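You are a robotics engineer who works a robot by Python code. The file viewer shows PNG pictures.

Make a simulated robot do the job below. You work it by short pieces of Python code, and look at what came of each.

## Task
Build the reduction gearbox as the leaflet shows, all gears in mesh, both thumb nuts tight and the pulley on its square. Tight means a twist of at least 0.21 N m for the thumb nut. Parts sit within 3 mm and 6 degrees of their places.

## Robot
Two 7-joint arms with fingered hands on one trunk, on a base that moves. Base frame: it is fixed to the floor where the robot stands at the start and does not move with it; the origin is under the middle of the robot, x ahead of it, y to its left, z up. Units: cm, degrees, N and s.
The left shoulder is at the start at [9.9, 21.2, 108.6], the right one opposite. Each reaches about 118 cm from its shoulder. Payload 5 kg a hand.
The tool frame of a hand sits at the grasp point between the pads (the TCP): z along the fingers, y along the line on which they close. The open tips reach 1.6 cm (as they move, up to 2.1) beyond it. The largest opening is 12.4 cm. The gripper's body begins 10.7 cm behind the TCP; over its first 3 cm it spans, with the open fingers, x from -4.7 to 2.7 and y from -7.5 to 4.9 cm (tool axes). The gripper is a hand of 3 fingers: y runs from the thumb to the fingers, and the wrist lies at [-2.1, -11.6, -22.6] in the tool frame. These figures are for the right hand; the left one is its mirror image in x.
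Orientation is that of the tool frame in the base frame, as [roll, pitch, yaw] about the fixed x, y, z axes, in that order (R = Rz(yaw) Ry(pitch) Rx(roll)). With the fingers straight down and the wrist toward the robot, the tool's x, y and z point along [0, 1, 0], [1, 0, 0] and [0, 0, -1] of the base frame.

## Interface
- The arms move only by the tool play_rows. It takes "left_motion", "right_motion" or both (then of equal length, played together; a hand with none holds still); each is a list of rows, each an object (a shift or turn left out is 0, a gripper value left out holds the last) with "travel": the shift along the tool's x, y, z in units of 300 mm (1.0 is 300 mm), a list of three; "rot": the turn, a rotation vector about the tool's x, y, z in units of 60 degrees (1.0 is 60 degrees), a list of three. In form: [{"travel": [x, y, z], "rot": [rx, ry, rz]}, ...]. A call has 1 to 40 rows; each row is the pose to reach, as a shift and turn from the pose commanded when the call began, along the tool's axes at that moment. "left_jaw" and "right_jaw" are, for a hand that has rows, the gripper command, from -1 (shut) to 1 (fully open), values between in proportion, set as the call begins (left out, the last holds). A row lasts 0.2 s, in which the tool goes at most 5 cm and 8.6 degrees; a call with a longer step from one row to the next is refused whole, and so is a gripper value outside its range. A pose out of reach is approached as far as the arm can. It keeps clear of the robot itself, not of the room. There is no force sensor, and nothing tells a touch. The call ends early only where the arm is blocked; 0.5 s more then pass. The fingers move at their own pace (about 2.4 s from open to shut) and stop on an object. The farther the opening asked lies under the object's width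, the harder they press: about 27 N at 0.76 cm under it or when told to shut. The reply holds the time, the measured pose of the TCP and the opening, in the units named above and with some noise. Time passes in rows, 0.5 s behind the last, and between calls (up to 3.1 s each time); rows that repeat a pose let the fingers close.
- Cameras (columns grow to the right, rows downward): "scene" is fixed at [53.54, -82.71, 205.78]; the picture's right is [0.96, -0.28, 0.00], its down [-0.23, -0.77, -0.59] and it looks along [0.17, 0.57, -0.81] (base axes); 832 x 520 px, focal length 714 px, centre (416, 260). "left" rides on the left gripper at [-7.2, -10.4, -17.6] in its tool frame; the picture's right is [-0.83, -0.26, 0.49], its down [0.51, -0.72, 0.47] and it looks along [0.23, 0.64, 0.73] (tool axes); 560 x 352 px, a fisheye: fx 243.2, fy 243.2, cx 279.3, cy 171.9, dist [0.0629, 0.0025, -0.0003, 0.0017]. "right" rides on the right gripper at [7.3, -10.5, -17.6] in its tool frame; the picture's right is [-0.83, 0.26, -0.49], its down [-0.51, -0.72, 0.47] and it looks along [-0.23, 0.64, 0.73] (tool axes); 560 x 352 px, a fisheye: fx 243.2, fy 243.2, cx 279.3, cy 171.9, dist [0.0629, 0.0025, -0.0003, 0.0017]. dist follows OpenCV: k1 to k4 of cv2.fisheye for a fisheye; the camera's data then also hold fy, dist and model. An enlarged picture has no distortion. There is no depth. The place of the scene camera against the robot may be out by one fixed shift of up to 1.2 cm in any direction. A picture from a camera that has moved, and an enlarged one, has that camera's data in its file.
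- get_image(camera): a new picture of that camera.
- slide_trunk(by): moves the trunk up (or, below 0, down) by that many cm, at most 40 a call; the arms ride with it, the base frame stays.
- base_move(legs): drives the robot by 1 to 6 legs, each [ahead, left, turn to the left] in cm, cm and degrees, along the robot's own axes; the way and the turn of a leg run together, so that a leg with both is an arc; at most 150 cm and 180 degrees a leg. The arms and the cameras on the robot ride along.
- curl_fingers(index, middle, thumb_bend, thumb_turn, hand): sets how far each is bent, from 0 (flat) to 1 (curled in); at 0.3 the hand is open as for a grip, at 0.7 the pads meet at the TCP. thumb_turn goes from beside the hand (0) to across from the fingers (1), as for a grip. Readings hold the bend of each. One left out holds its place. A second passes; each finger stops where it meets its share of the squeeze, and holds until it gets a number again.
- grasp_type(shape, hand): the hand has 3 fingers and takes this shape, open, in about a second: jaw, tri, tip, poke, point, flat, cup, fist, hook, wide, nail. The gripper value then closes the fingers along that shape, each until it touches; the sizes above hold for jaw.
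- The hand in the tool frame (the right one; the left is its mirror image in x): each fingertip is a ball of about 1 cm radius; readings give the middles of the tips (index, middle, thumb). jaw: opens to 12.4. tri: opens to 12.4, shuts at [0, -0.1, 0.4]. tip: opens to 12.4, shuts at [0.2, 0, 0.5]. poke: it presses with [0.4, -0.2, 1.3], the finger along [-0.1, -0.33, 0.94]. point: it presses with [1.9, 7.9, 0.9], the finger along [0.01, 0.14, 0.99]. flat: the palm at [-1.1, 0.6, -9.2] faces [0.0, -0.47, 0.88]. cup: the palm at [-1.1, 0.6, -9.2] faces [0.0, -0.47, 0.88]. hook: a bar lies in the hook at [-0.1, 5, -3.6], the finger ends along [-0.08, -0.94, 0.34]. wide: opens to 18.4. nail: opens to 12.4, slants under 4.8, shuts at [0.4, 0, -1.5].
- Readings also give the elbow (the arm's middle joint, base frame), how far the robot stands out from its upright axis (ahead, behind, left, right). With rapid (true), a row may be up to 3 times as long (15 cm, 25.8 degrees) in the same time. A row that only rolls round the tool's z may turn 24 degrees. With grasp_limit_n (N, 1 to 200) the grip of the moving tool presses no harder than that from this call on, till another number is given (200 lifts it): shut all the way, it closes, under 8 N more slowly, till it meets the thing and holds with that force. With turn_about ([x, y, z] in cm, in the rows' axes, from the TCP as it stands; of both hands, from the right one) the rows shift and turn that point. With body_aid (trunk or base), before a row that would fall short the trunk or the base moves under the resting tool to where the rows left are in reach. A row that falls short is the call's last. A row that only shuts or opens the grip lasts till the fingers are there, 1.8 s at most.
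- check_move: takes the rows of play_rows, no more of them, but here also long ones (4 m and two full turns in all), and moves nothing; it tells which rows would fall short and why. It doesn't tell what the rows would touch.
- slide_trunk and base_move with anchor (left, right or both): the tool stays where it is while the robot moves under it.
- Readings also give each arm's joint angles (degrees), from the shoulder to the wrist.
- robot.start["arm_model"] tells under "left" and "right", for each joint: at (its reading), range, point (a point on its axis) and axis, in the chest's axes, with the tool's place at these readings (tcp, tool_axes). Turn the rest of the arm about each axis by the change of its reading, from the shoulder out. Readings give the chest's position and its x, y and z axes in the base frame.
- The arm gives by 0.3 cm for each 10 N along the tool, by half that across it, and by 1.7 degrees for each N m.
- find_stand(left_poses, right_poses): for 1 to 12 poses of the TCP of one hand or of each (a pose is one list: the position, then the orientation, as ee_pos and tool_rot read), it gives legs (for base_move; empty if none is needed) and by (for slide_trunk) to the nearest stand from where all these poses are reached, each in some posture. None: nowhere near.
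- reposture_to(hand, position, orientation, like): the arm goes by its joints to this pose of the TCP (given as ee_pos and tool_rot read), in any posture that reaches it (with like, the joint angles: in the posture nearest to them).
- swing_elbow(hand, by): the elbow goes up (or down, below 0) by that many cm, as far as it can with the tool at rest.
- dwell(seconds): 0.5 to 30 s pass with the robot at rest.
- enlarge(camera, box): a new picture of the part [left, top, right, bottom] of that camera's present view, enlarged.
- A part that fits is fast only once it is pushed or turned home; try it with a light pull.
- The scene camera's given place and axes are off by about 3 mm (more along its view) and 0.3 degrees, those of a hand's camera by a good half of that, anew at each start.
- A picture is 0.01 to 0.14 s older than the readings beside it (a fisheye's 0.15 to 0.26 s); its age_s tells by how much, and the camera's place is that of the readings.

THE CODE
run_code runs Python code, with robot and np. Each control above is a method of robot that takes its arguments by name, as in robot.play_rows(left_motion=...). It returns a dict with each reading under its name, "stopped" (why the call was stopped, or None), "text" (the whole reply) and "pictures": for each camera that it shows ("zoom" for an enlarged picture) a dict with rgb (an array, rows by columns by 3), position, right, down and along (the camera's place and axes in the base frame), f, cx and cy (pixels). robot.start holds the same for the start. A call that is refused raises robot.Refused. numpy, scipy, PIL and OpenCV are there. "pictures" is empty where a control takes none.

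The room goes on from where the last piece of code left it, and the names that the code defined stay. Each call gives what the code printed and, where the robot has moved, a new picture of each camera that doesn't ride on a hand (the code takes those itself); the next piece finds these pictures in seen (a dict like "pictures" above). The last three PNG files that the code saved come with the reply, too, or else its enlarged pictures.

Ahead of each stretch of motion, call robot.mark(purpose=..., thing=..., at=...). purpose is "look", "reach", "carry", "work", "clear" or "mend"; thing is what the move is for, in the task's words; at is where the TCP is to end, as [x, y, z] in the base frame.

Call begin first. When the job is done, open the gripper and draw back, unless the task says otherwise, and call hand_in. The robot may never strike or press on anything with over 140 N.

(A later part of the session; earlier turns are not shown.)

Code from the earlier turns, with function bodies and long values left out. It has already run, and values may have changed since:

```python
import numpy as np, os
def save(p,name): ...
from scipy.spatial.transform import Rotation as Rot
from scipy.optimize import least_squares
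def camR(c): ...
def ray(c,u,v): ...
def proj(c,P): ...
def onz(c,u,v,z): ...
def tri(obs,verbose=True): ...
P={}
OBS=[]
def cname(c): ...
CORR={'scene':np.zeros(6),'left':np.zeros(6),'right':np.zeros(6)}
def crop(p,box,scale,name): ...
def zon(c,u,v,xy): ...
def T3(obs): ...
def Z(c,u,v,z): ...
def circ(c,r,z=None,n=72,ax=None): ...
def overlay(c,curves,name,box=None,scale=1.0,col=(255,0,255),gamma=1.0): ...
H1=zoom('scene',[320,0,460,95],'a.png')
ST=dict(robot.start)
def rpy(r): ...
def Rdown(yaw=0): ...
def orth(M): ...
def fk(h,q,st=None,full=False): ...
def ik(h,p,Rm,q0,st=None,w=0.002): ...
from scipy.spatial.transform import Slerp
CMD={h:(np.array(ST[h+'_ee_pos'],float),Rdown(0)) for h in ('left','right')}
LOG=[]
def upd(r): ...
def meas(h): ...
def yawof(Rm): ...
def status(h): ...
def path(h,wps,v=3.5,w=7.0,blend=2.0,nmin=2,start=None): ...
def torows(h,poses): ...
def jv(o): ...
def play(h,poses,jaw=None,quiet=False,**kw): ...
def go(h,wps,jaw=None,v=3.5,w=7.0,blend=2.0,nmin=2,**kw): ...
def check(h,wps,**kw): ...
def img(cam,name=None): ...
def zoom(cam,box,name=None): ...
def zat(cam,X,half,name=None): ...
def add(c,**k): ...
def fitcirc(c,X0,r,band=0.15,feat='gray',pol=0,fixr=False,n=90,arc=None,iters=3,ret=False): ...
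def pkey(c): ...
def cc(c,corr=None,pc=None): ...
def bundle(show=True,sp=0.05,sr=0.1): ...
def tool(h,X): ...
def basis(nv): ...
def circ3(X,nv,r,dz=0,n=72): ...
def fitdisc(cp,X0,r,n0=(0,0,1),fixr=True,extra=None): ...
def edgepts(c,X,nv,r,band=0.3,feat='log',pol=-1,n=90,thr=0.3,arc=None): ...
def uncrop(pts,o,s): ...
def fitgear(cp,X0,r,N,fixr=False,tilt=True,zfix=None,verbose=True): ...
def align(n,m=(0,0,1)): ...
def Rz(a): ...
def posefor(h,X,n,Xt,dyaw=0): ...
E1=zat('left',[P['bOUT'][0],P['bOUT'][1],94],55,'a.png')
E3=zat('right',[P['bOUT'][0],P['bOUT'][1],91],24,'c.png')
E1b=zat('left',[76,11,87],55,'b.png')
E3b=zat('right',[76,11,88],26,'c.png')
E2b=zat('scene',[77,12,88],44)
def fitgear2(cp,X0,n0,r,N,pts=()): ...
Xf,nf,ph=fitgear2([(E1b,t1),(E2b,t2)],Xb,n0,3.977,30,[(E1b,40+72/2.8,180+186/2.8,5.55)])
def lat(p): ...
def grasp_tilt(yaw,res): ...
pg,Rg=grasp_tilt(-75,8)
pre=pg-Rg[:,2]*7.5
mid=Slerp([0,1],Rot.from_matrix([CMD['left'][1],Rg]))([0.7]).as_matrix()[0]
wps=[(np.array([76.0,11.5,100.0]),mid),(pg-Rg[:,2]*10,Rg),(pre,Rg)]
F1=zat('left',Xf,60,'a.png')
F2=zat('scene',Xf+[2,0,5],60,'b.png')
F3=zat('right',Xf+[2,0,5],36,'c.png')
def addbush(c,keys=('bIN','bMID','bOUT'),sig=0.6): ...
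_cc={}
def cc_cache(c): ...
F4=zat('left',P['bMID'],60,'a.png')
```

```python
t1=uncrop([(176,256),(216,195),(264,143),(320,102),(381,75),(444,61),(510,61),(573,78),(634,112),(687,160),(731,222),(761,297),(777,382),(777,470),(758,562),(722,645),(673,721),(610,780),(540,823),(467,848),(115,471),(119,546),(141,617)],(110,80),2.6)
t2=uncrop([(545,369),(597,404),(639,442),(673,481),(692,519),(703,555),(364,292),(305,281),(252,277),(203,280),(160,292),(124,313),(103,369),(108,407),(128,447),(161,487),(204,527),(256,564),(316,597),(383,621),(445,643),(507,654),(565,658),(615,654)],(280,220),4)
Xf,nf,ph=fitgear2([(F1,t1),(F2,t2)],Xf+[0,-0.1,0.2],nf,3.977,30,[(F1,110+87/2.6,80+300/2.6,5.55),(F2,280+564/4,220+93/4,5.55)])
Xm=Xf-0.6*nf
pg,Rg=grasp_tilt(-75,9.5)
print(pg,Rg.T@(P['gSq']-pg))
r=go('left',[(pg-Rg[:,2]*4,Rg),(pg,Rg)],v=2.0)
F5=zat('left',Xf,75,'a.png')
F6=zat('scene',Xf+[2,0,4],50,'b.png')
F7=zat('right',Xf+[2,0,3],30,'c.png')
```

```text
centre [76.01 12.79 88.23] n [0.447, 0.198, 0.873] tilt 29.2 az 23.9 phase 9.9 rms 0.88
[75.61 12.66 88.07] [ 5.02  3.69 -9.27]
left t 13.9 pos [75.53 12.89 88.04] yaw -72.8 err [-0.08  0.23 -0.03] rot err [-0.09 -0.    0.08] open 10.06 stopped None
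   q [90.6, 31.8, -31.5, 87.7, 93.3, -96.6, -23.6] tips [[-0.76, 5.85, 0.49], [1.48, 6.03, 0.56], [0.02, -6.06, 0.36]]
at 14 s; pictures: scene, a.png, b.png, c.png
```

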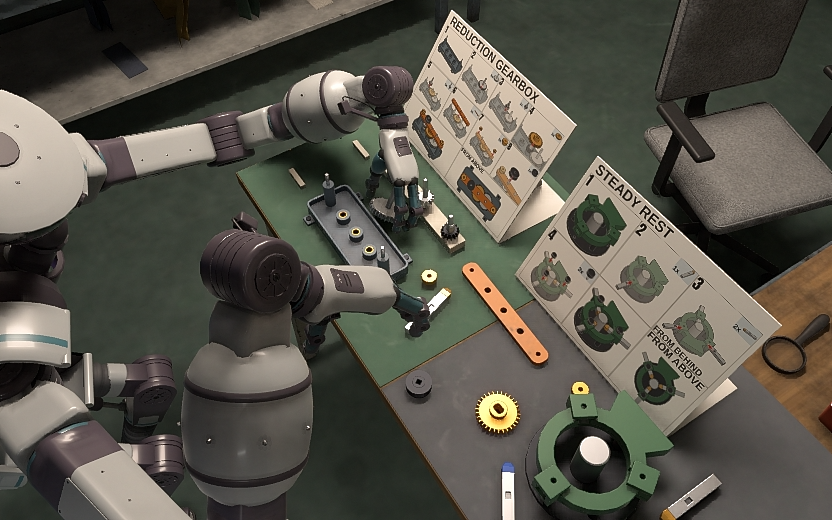

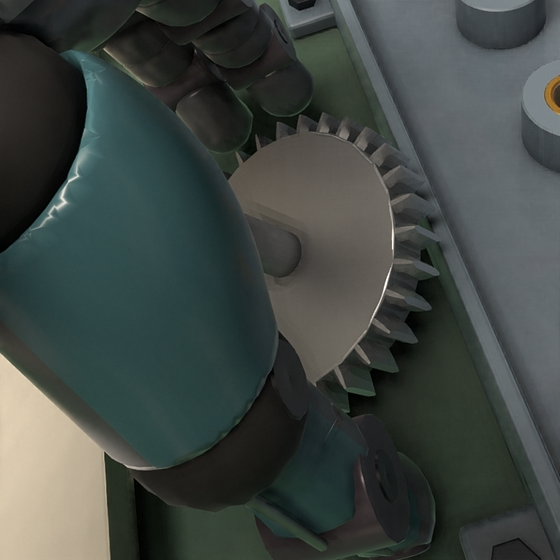

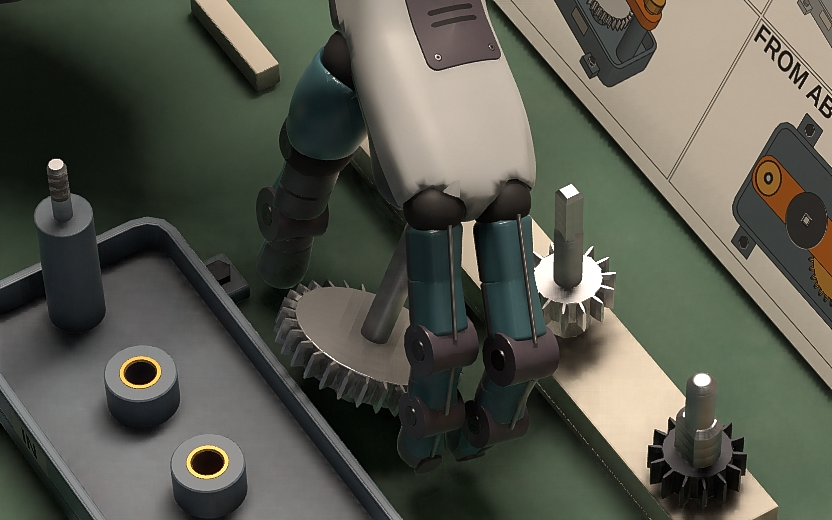

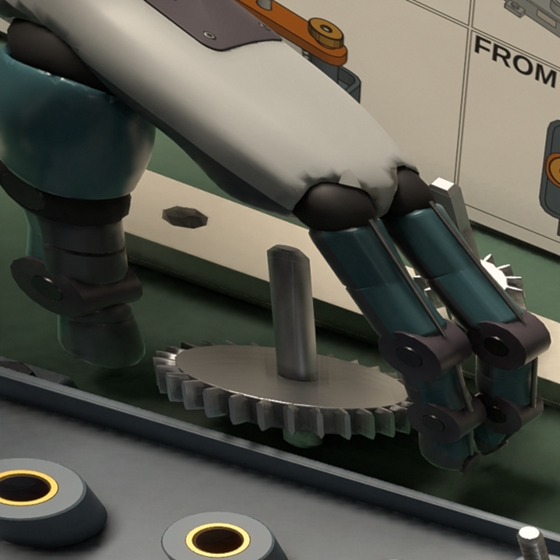

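```python
def tipsw(h):
    p,Rm=meas(h); return [p+Rm@np.array(t) for t in ST[h+'_fingertips']]
def ballcurve(c,X,r):
    d=np.array(X)-cc(c)['position']; return circ3(X,d,r,n=36)
pg2=pg+[0,-0.15,0]-Rg[:,2]*0.1
r=play('left',path('left',[(pg2,Rg)])+[(pg2,Rg)]*3,jaw=-1)
F5=zat('left',Xf,75)
F6=zat('scene',Xf+[2,0,4],50)
F7=zat('right',Xf+[2,0,3],30)
for c,n in ((F5,'a.png'),(F6,'b.png'),(F7,'c.png')):
    overlay(c,[circ3(Xf,nf,3.98)]+[(ballcurve(c,t,1.0),(255,255,0)) for t in tipsw('left')],n,scale=1.5,gamma=0.8)
```

```text
left t 16.8 pos [75.58 12.63 88.11] yaw -72.8 err [-0.06  0.11 -0.05] rot err [-0.09 -0.    0.08] open 1.48 stopped None
   q [90.6, 31.6, -31.6, 87.8, 93.3, -96.6, -23.3] tips [[-0.83, 1.75, 0.55], [1.49, 1.81, 0.49], [-0.04, -1.72, 0.27]]
at 17 s; pictures: scene, a.png, b.png, c.png
```

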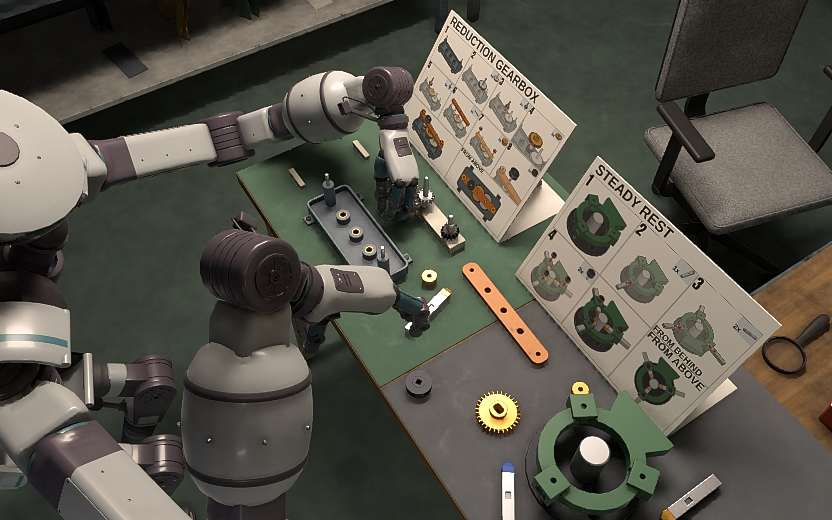

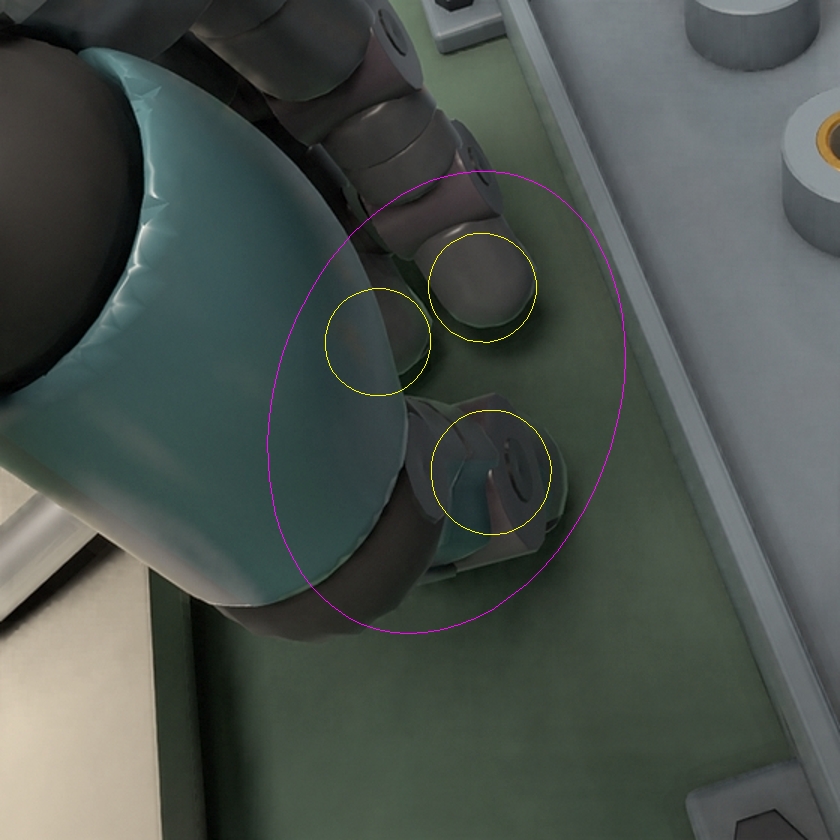

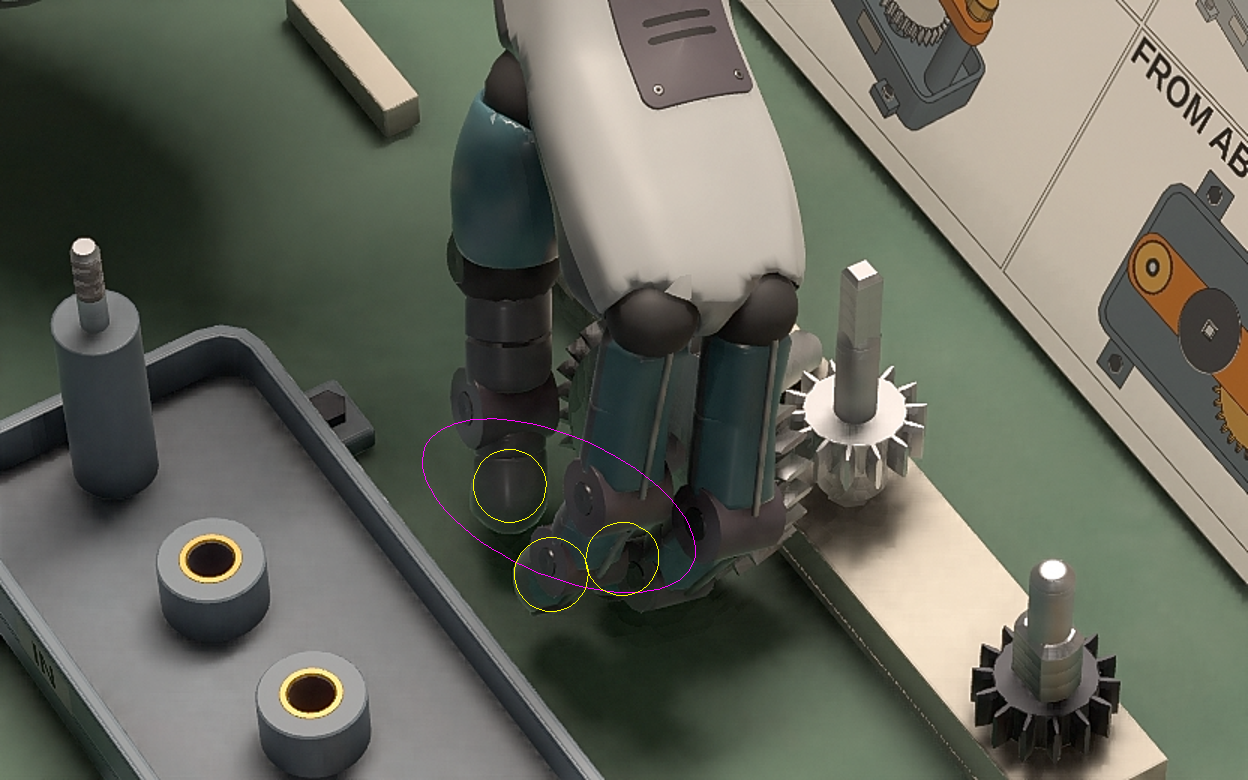

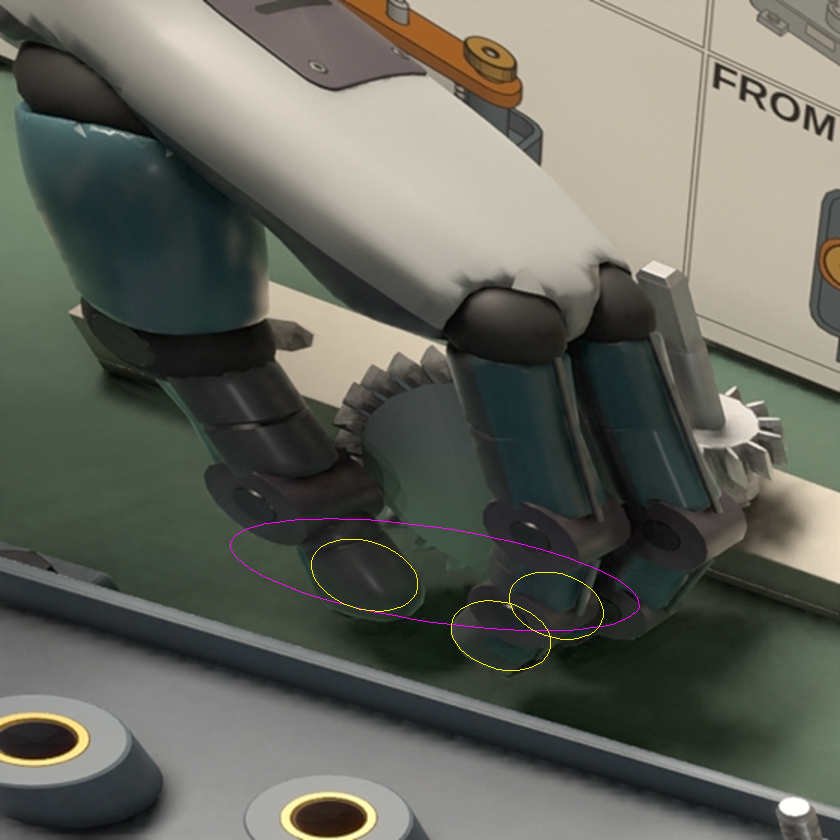

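```python
r=robot.get_image(camera='left'); upd(r); print(r['text']); save(r['pictures']['left'],'a.png')
print({k:v for k,v in r.items() if k not in('pictures','text')})
F6=zat('scene',Xf+[3,0,2],44)
F7=zat('right',Xf+[3,0,1],22)
overlay(F6,[],'b.png',(200,60,640,460),2.2,gamma=0.6)
overlay(F7,[],'c.png',scale=1.6,gamma=0.6)
```

```text
taken
{'stopped': None, 'taken': ''}
at 17 s; pictures: a.png, b.png, c.png
```

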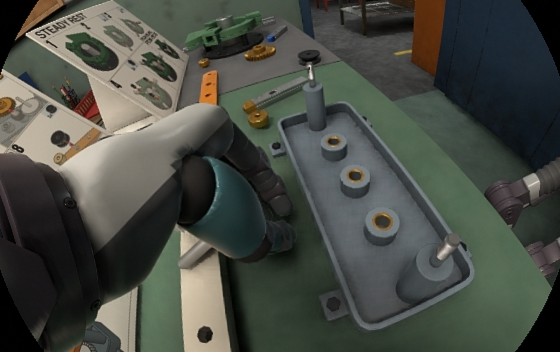

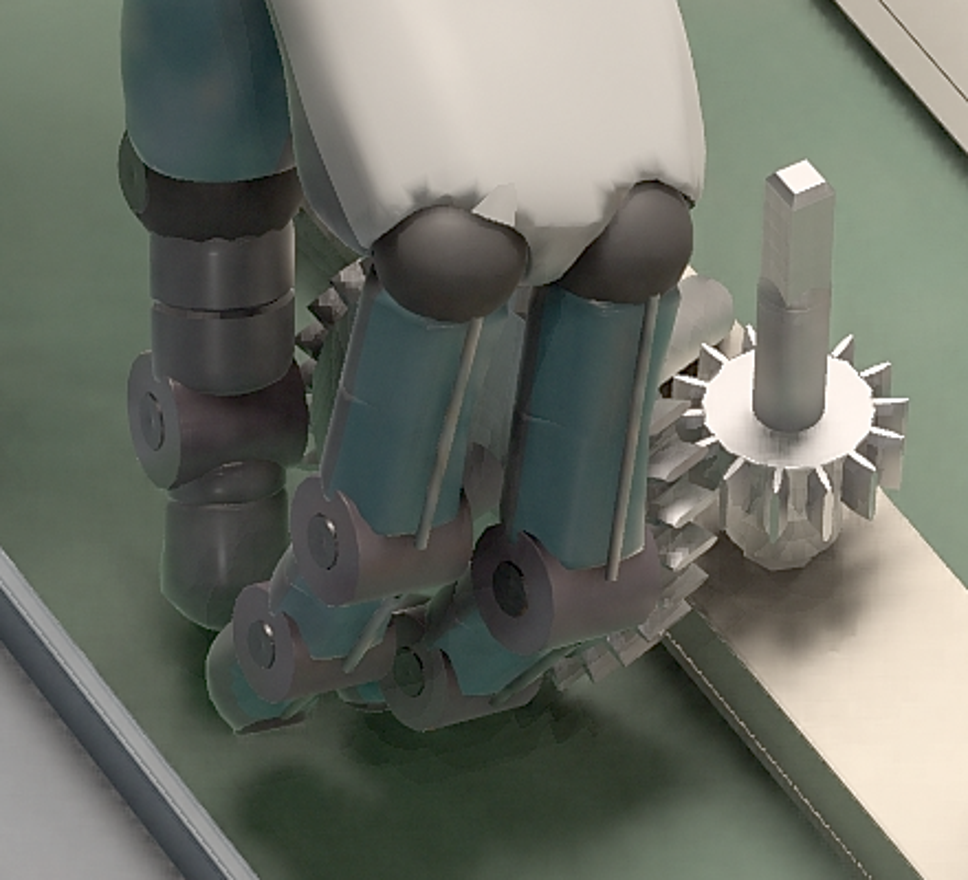

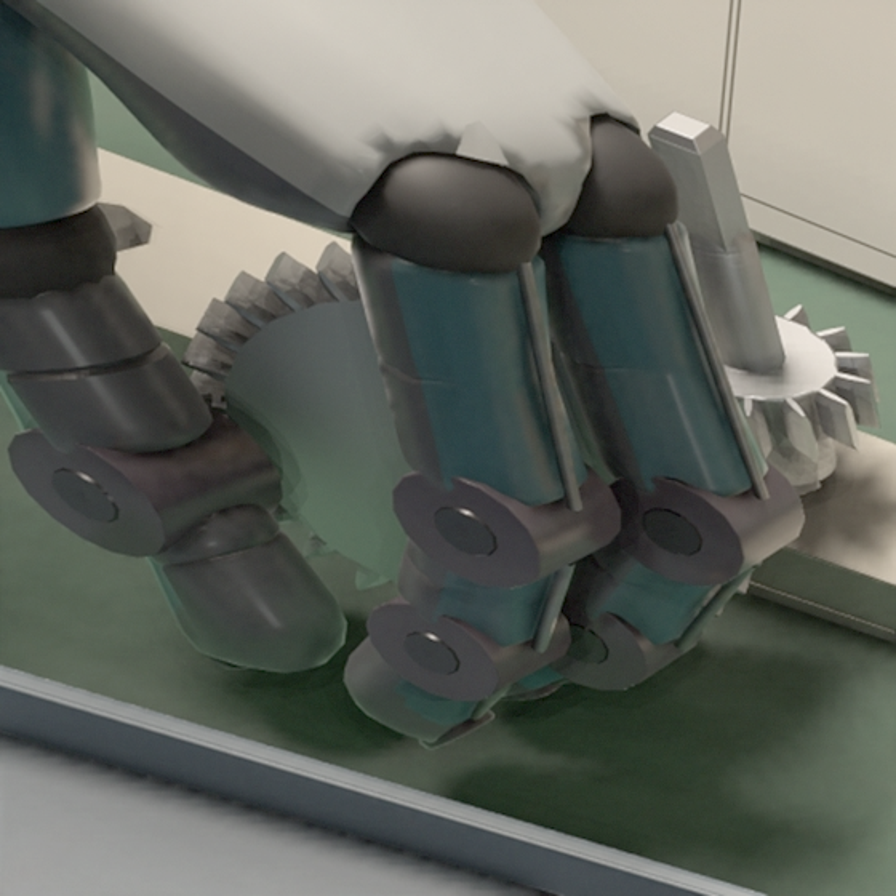

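```python
F8=zoom('left',[150,215,240,305],'a.png')
print(F8['f'])
def fit_general(cp,X0,n0,r,dz,pts=()):
    rays=[[ray(cc(c),u,v) for u,v in uv] for c,uv in cp]
    n0=np.array(n0,float); n0/=np.linalg.norm(n0); a=np.cross(n0,[0,0,1.]); a/=np.linalg.norm(a); b=np.cross(n0,a)
    def nn(x): v=n0+x[3]*a+x[4]*b; return v/np.linalg.norm(v)
    def f(x):
        nv=nn(x); out=[]
        for rs,rr,d0 in zip(rays,r,dz):
            C=circ3(x[:3],nv if abs(nv[0])<0.99 else nv+[0,0.02,0],rr,d0,n=720)
            for o,d in rs: out.append(np.linalg.norm(np.cross(C-o,d),axis=1).min())
        for c,u,v,hh in pts:
            o,d=ray(cc(c),u,v); out.extend(2*np.cross(x[:3]+hh*nv-o,d))
        return np.array(out)
    s=least_squares(f,list(X0)+[0,0],loss='soft_l1',f_scale=0.05,diff_step=1e-4,x_scale=[1,1,1,.2,.2])
    nv=nn(s.x); print('centre',s.x[:3],'n',np.round(nv,3).tolist(),'tilt %.1f az %.1f'%(np.degrees(np.arccos(nv[2])),np.degrees(np.arctan2(nv[1],nv[0]))),'rms %.3f'%np.sqrt(np.mean(s.fun**2)))
    return s.x[:3],nv
```

```text
1188.7
at 17 s; pictures: a.png
```

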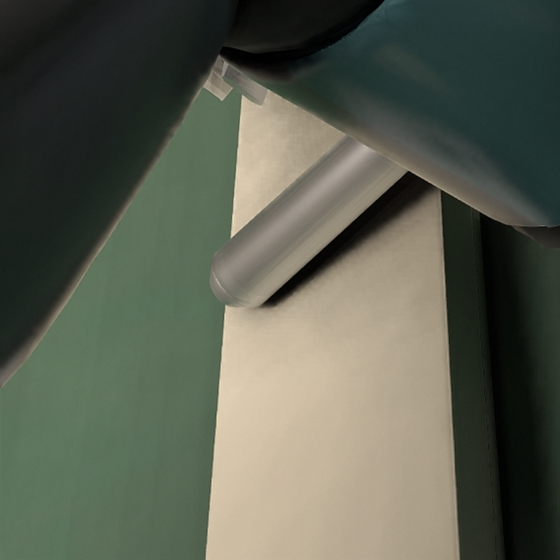

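```python
tip=T3([(F8,221,289),(F6,200+722/2.2,60+303/2.2)])
e7=uncrop([(330,302),(290,312),(255,335),(232,370),(228,405),(300,525),(350,565)],(0,0),1.6)
e6=uncrop([(686,404),(704,447),(716,492),(716,537),(707,576),(690,608)],(200,60),2.2)
Xe,ne=fit_general([(F7,e7),(F6,e6)],[79.5,13.5,89.1],[0.8,0.55,-0.25],[3.37,3.98],[-1.2,-0.15],[(F8,221,289,5.55),(F6,200+722/2.2,60+303/2.2,5.55),(F8,378,155,1.8)])
cv=[circ3(Xe,ne,3.98),circ3(Xe,ne,3.37,-1.2),circ3(Xe,ne,0.6,5.3),circ3(Xe,ne,0.6,-3.0)]
overlay(F6,cv,'b.png',(200,60,640,460),2.0,gamma=0.6)
overlay(F7,cv,'c.png',scale=1.5,gamma=0.6)
overlay(F8,cv,'a.png')
print('in tool: centre',tool('left',Xe),'stub tip',tool('left',Xe-3.2*ne),'n',meas('left')[1].T@ne)
rim=np.array([tool('left',q) for q in circ3(Xe,ne,3.98,-1.2,n=12)]); print(rim)
```

```text
[84.52 16.68 87.78] [0.04 0.04]
centre [80.18 13.65 89.05] n [0.794, 0.557, -0.245] tilt 104.2 az 35.1 rms 0.127
in tool: centre [ 4.12  0.45 -2.43] stub tip [ 1.09  1.45 -2.12] n [ 0.94 -0.31 -0.1 ]
[[ 4.01  4.38 -3.77]
 [ 4.28  4.54 -1.74]
 [ 4.2   3.71  0.15]
 [ 3.79  2.1   1.37]
 [ 3.17  0.16  1.61]
 [ 2.49 -1.61  0.79]
 [ 1.95 -2.73 -0.85]
 [ 1.69 -2.9  -2.89]
 [ 1.77 -2.06 -4.77]
 [ 2.18 -0.46 -5.99]
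 [ 2.8   1.49 -6.23]
 [ 3.47  3.26 -5.42]
 [ 4.01  4.38 -3.77]]
at 17 s; pictures: b.png, c.png, a.png
```

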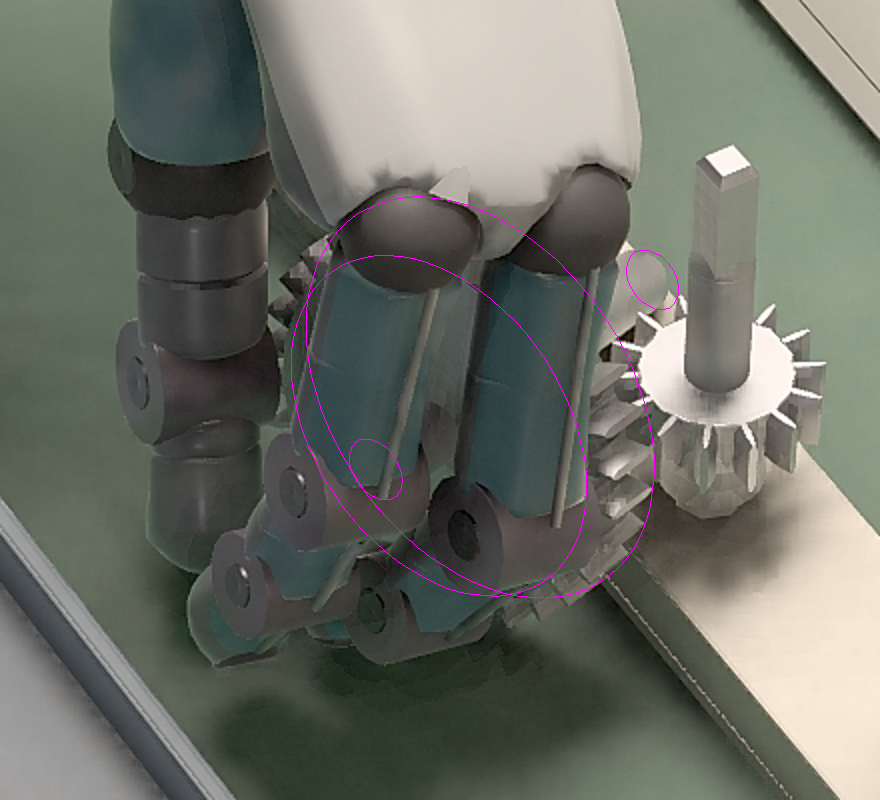

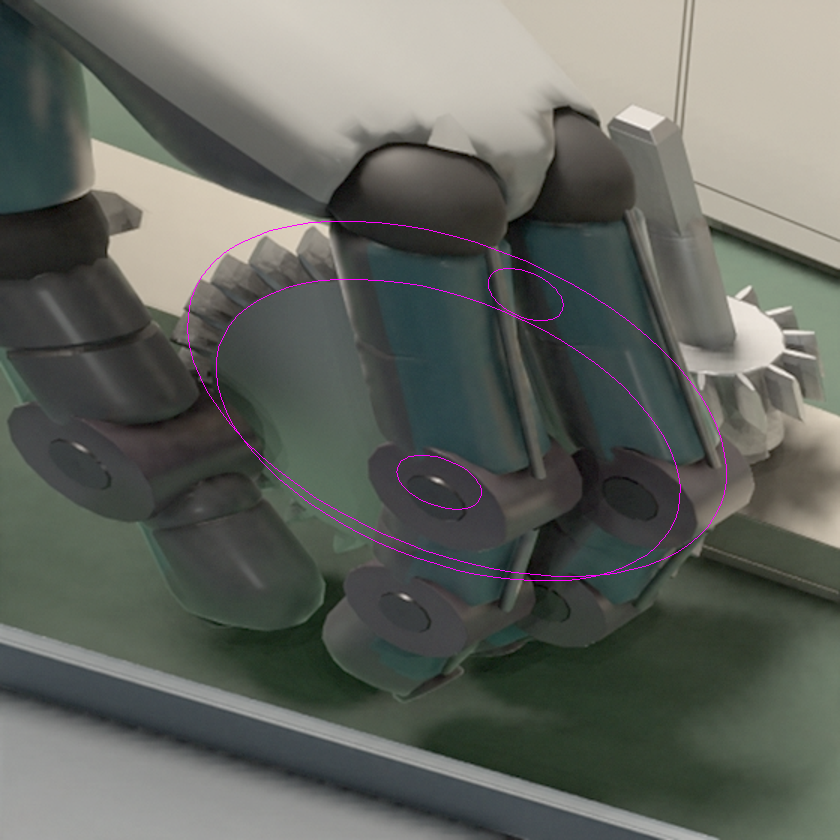

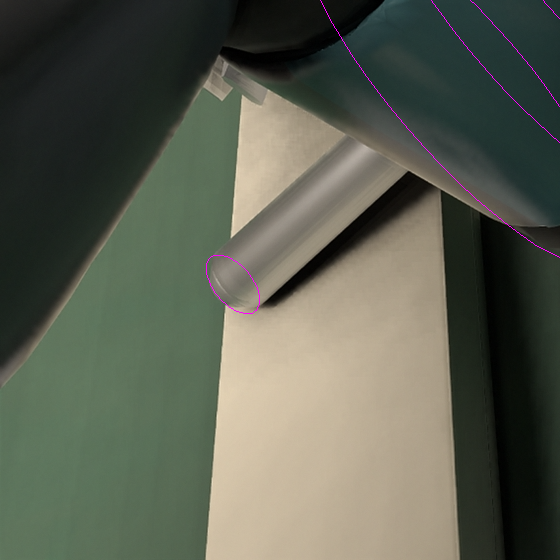

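```python
for i,l in enumerate(LOG): print(i,l[2][0],l[3])
def tipsat(i,T): p,Rm=LOG[i][2]; return [p+Rm@np.array(t) for t in T]
T10=tipsat(5,[[-0.76,5.85,0.49],[1.48,6.03,0.56],[0.02,-6.06,0.36]])
overlay(F3,[(ballcurve(F3,t,1.0),(255,255,0)) for t in T10]+[(t,(255,0,0)) for t in T10],'a.png',(20,80,560,400),2.0,gamma=0.6)
overlay(F2,[(ballcurve(F2,t,1.0),(255,255,0)) for t in T10]+[(t,(255,0,0)) for t in T10],'b.png',(290,60,610,350),3.0,gamma=0.6)
T0=[np.array(robot.start['left_ee_pos'])+rpy(robot.start['left_tool_rot'])@np.array(t) for t in robot.start['left_fingertips']]
overlay(H1,[(ballcurve(H1,t,1.0),(255,255,0)) for t in T0]+[(t,(255,0,0)) for t in T0],'c.png',(160,180,680,500),2.0,gamma=0.6)
```

```text
0 [80.58 22.66 98.87] 4.38
1 [80.37 22.1  92.3 ] 4.64
2 [80.63 22.27 92.3 ] 0.91
3 [80.89 22.22 97.69] 0.01
4 [68.88  2.63 97.73] 0.01
5 [77.99 14.16 94.78] 10.06
6 [75.53 12.89 88.04] 10.06
7 [75.58 12.63 88.11] 1.48
at 17 s; pictures: a.png, b.png, c.png
```

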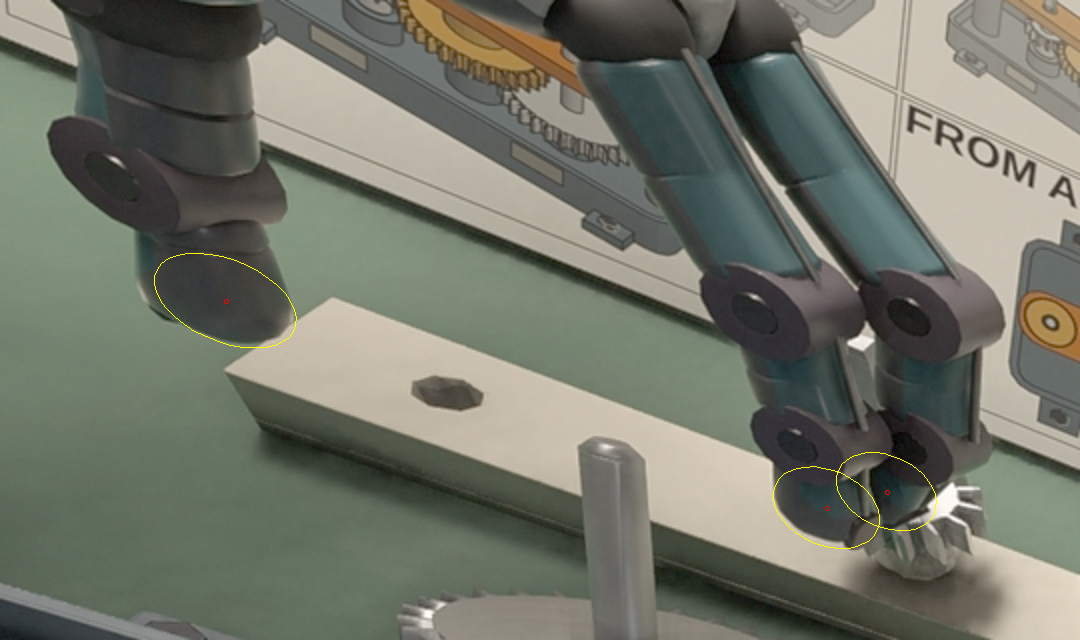

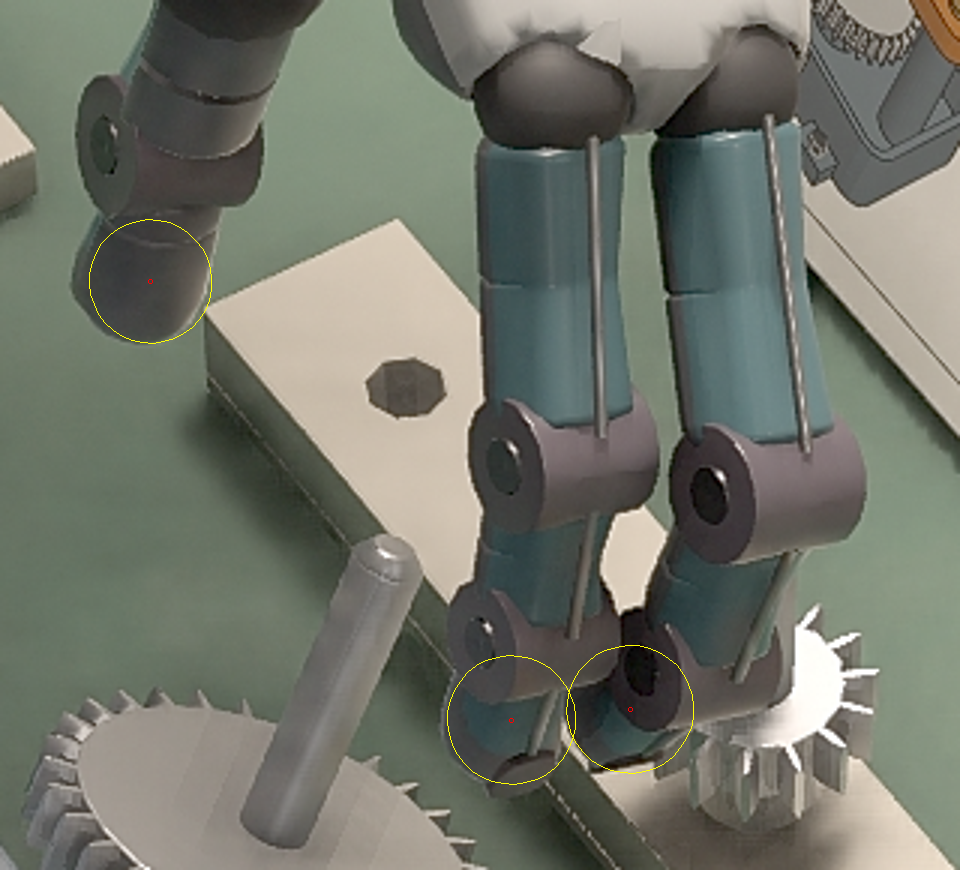

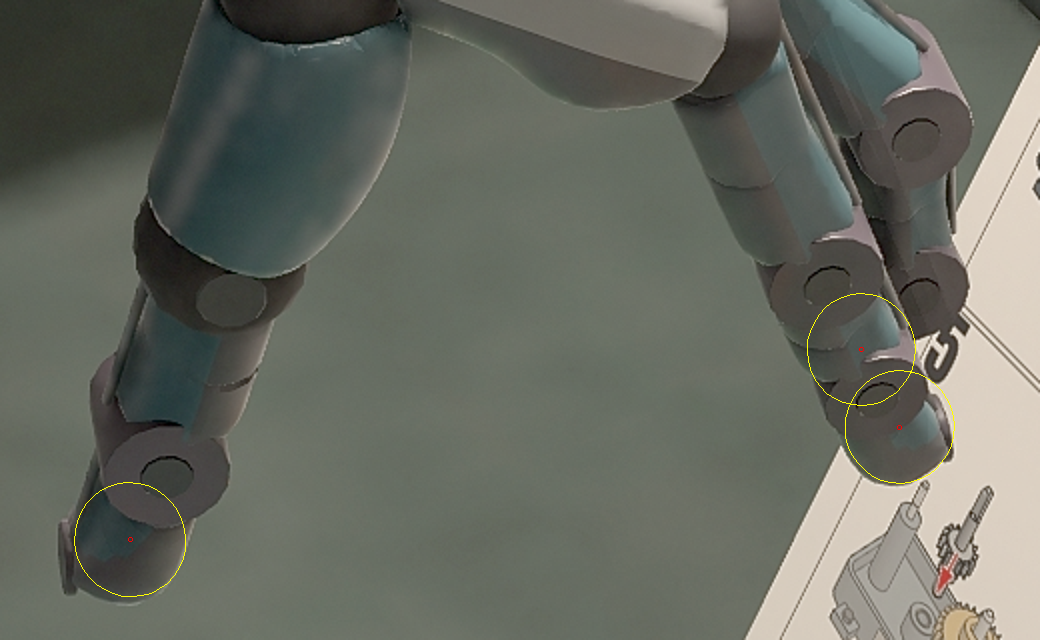

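```python
pc,Rc=CMD['left']
u=np.array([ne[0],ne[1],0]); u/=np.linalg.norm(u); azu=np.degrees(np.arctan2(u[1],u[0]))
Rp=Rdown(azu-90)
def pusher(nh_,z): return np.array([Xe[0],Xe[1],z])+u*nh_-Rp@np.array([-0.78,5.85,0.5])
robot.mark(purpose='mend',thing='large output gear standing on its rim',at=pusher(2.5,95).tolist())
p1=pc-Rc[:,0]*0.8
poses=[(pc+(p1-pc)*k/7,Rc) for k in range(1,8)]
poses+=path('left',[(p1-Rc[:,2]*11.5,Rc),(pusher(2.5,99.0),Rp),(pusher(2.5,96.0),Rp)],v=2.5,start=(p1,Rc))
print(len(poses),p1-Rc[:,2]*11.5,pusher(2.5,96))
r=play('left',poses,jaw=jv(10.0))
G1_=zat('left',Xe,70,'a.png')
G2_=zat('scene',Xe+[0,0,2],44,'b.png')
G3_=zat('right',Xe+[0,0,2],24,'c.png')
```

```text
20 [78.37 14.13 99.24] [79.5  20.32 96.5 ]
left t 21.6 pos [79.49 20.48 96.52] yaw -54.9 err [-0.01  0.16  0.02] rot err [0.16 0.11 0.04] open 10.01 stopped None
   q [96.8, 39.5, -31.5, 97.1, 77.3, -92.9, -13.3] tips [[-0.72, 6.04, 0.61], [1.54, 5.89, 0.46], [-0.01, -6.08, 0.38]]
at 22 s; pictures: scene, a.png, b.png, c.png
```

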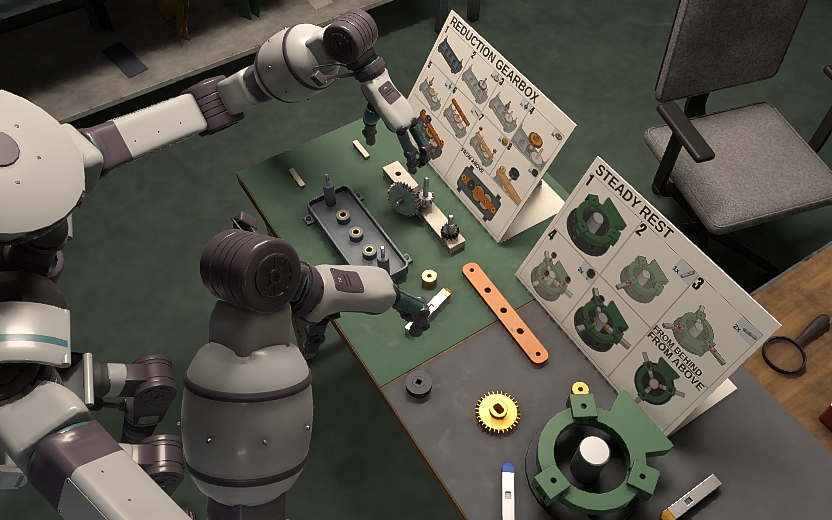

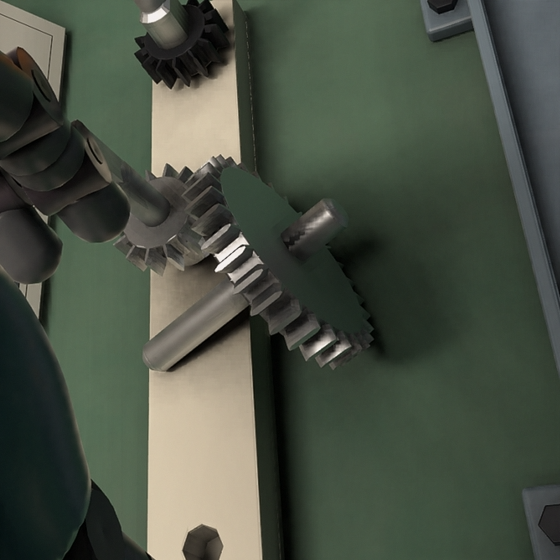

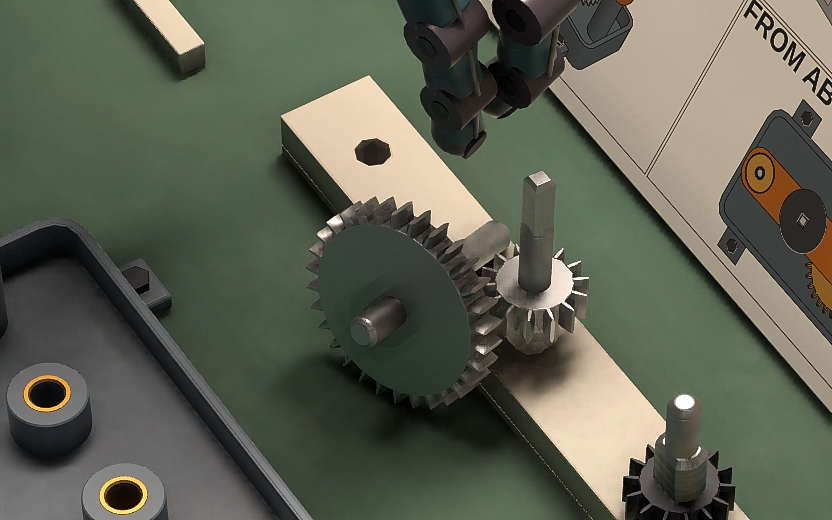

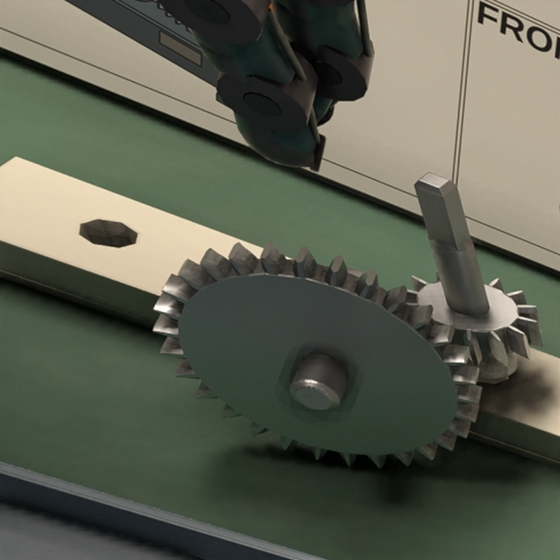

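```python
stub=T3([(G2_,363,333),(G3_,314,397),(G1_,337,209)])
tp=T3([(G1_,149,359),(F8,221,289),(F6,200+722/2.2,60+303/2.2)])
ne=(tp-stub)/np.linalg.norm(tp-stub); print('len',np.linalg.norm(tp-stub),ne,np.degrees(np.arccos(ne[2])),np.degrees(np.arctan2(ne[1],ne[0])))
Xe=tp-5.55*ne; print(Xe)
cv=[circ3(Xe,ne,3.98,-0.3),circ3(Xe,ne,3.37,-1.2),circ3(Xe,ne,0.6,5.3),circ3(Xe,ne,0.6,-3.0),circ3(Xe,ne,0.6,-1.5)]
overlay(G1_,cv,'a.png',(120,130,420,400),3,gamma=0.7)
overlay(G2_,cv,'b.png',(280,170,600,430),3,gamma=0.7)
overlay(G3_,cv,'c.png',(130,220,520,490),2.6,gamma=0.7)
```

```text
[77.68 11.71 89.93] [0.02 0.08 0.07]
[84.52 16.66 87.81] [0.03 0.05 0.05]
len 8.708113595470998 [ 0.79  0.57 -0.24] 104.09183715010012 35.874278883272765
[80.16 13.5  89.16]
at 22 s; pictures: a.png, b.png, c.png
```

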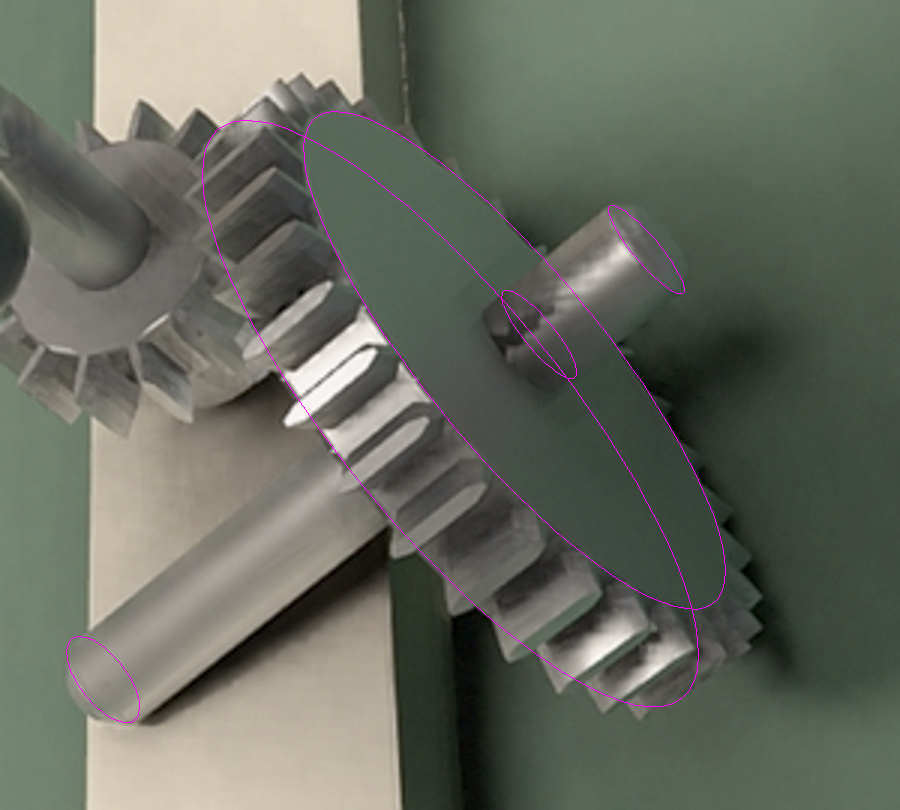

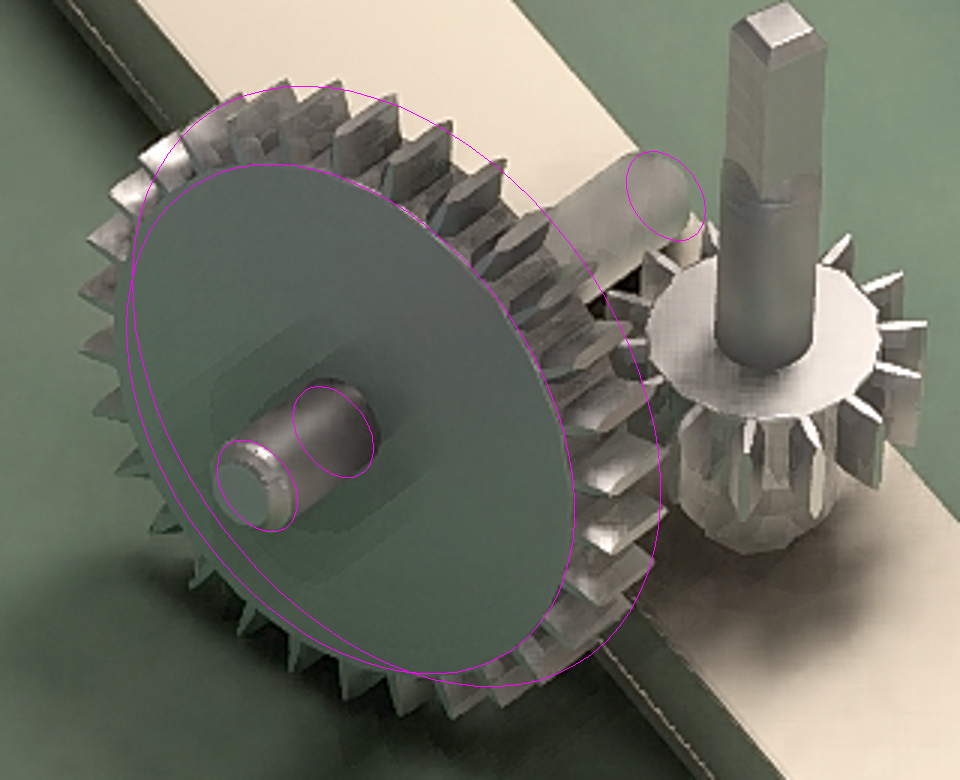

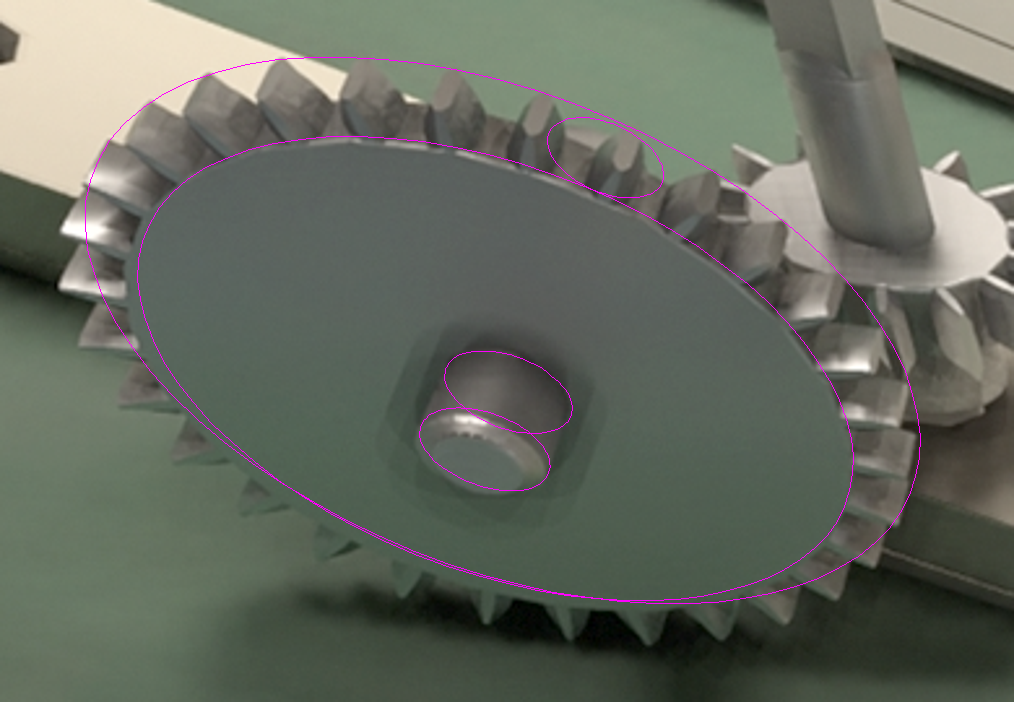

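```python
u=np.array([ne[0],ne[1],0]); u/=np.linalg.norm(u)
def pusher(nh_,z): return np.array([Xe[0],Xe[1]-0.1,z])+u*nh_-Rp@np.array([-0.75,5.95,0.55])
robot.mark(purpose='mend',thing='large output gear standing on its rim',at=pusher(-2.5,92.1).tolist())
a=path('left',[(pusher(2.5,92.1),Rp)],v=2.0)
b=path('left',[(pusher(-2.5,92.1),Rp)],v=0.55,start=a[-1])
c=path('left',[(pusher(-1.0,97.5),Rp)],v=2.0,start=b[-1])
print(len(a),len(b),len(c))
r=play('left',a+b+c)
G1_=zat('left',[76,11,88],60,'a.png')
G2_=zat('scene',[76,11,89],44,'b.png')
G3_=zat('right',[76,11,89],24,'c.png')
```

```text
5 12 6
left t 26.5 pos [76.4  18.19 98.04] yaw -54.9 err [-0.14  0.07 -0.01] rot err [0.16 0.11 0.04] open 10.02 stopped None
   q [97.3, 39.9, -31.8, 102.4, 78.2, -93.9, -8.1] tips [[-0.72, 6.04, 0.61], [1.65, 6.02, 0.57], [-0.01, -6.08, 0.38]]
at 27 s; pictures: scene, a.png, b.png, c.png
```

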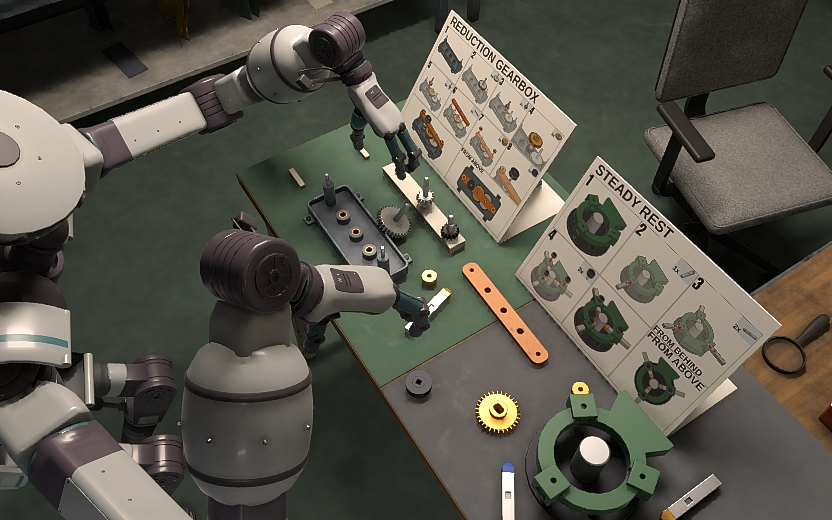

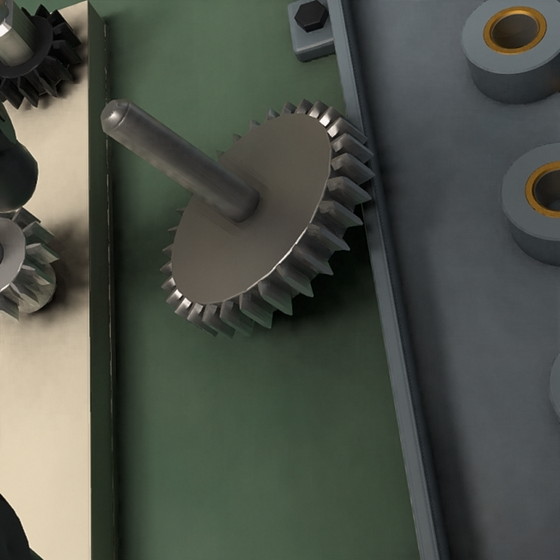

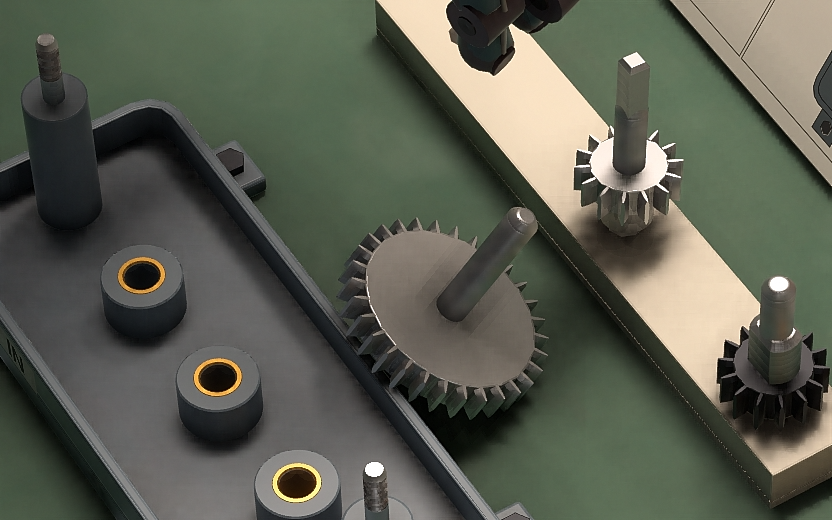

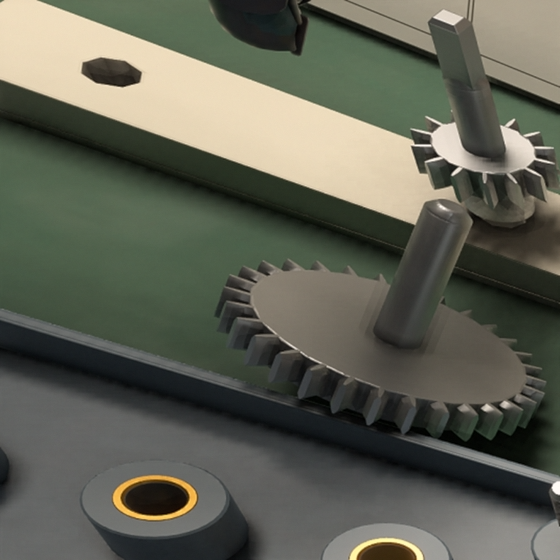

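```python
tp=T3([(G1_,113,116),(G2_,520,218),(G3_,446,206)])
bs=T3([(G1_,240,204),(G2_,452,306),(G3_,399,335)])
n0=(tp-bs)/np.linalg.norm(tp-bs); print(n0,np.linalg.norm(tp-bs))
X0=tp-5.55*n0
cv=[circ3(X0,n0,3.98),circ3(X0,n0,3.37)]
overlay(G1_,cv,'a.png',(90,80,390,350),3,gamma=0.7)
overlay(G2_,cv,'b.png',(320,190,570,430),3.6,gamma=0.7)
```

```text
[79.2   8.49 93.03] [0.11 0.12 0.01]
[76.77  9.   88.36] [0.17 0.09 0.09]
[ 0.46 -0.1   0.88] 5.289682465368545
at 27 s; pictures: a.png, b.png
```

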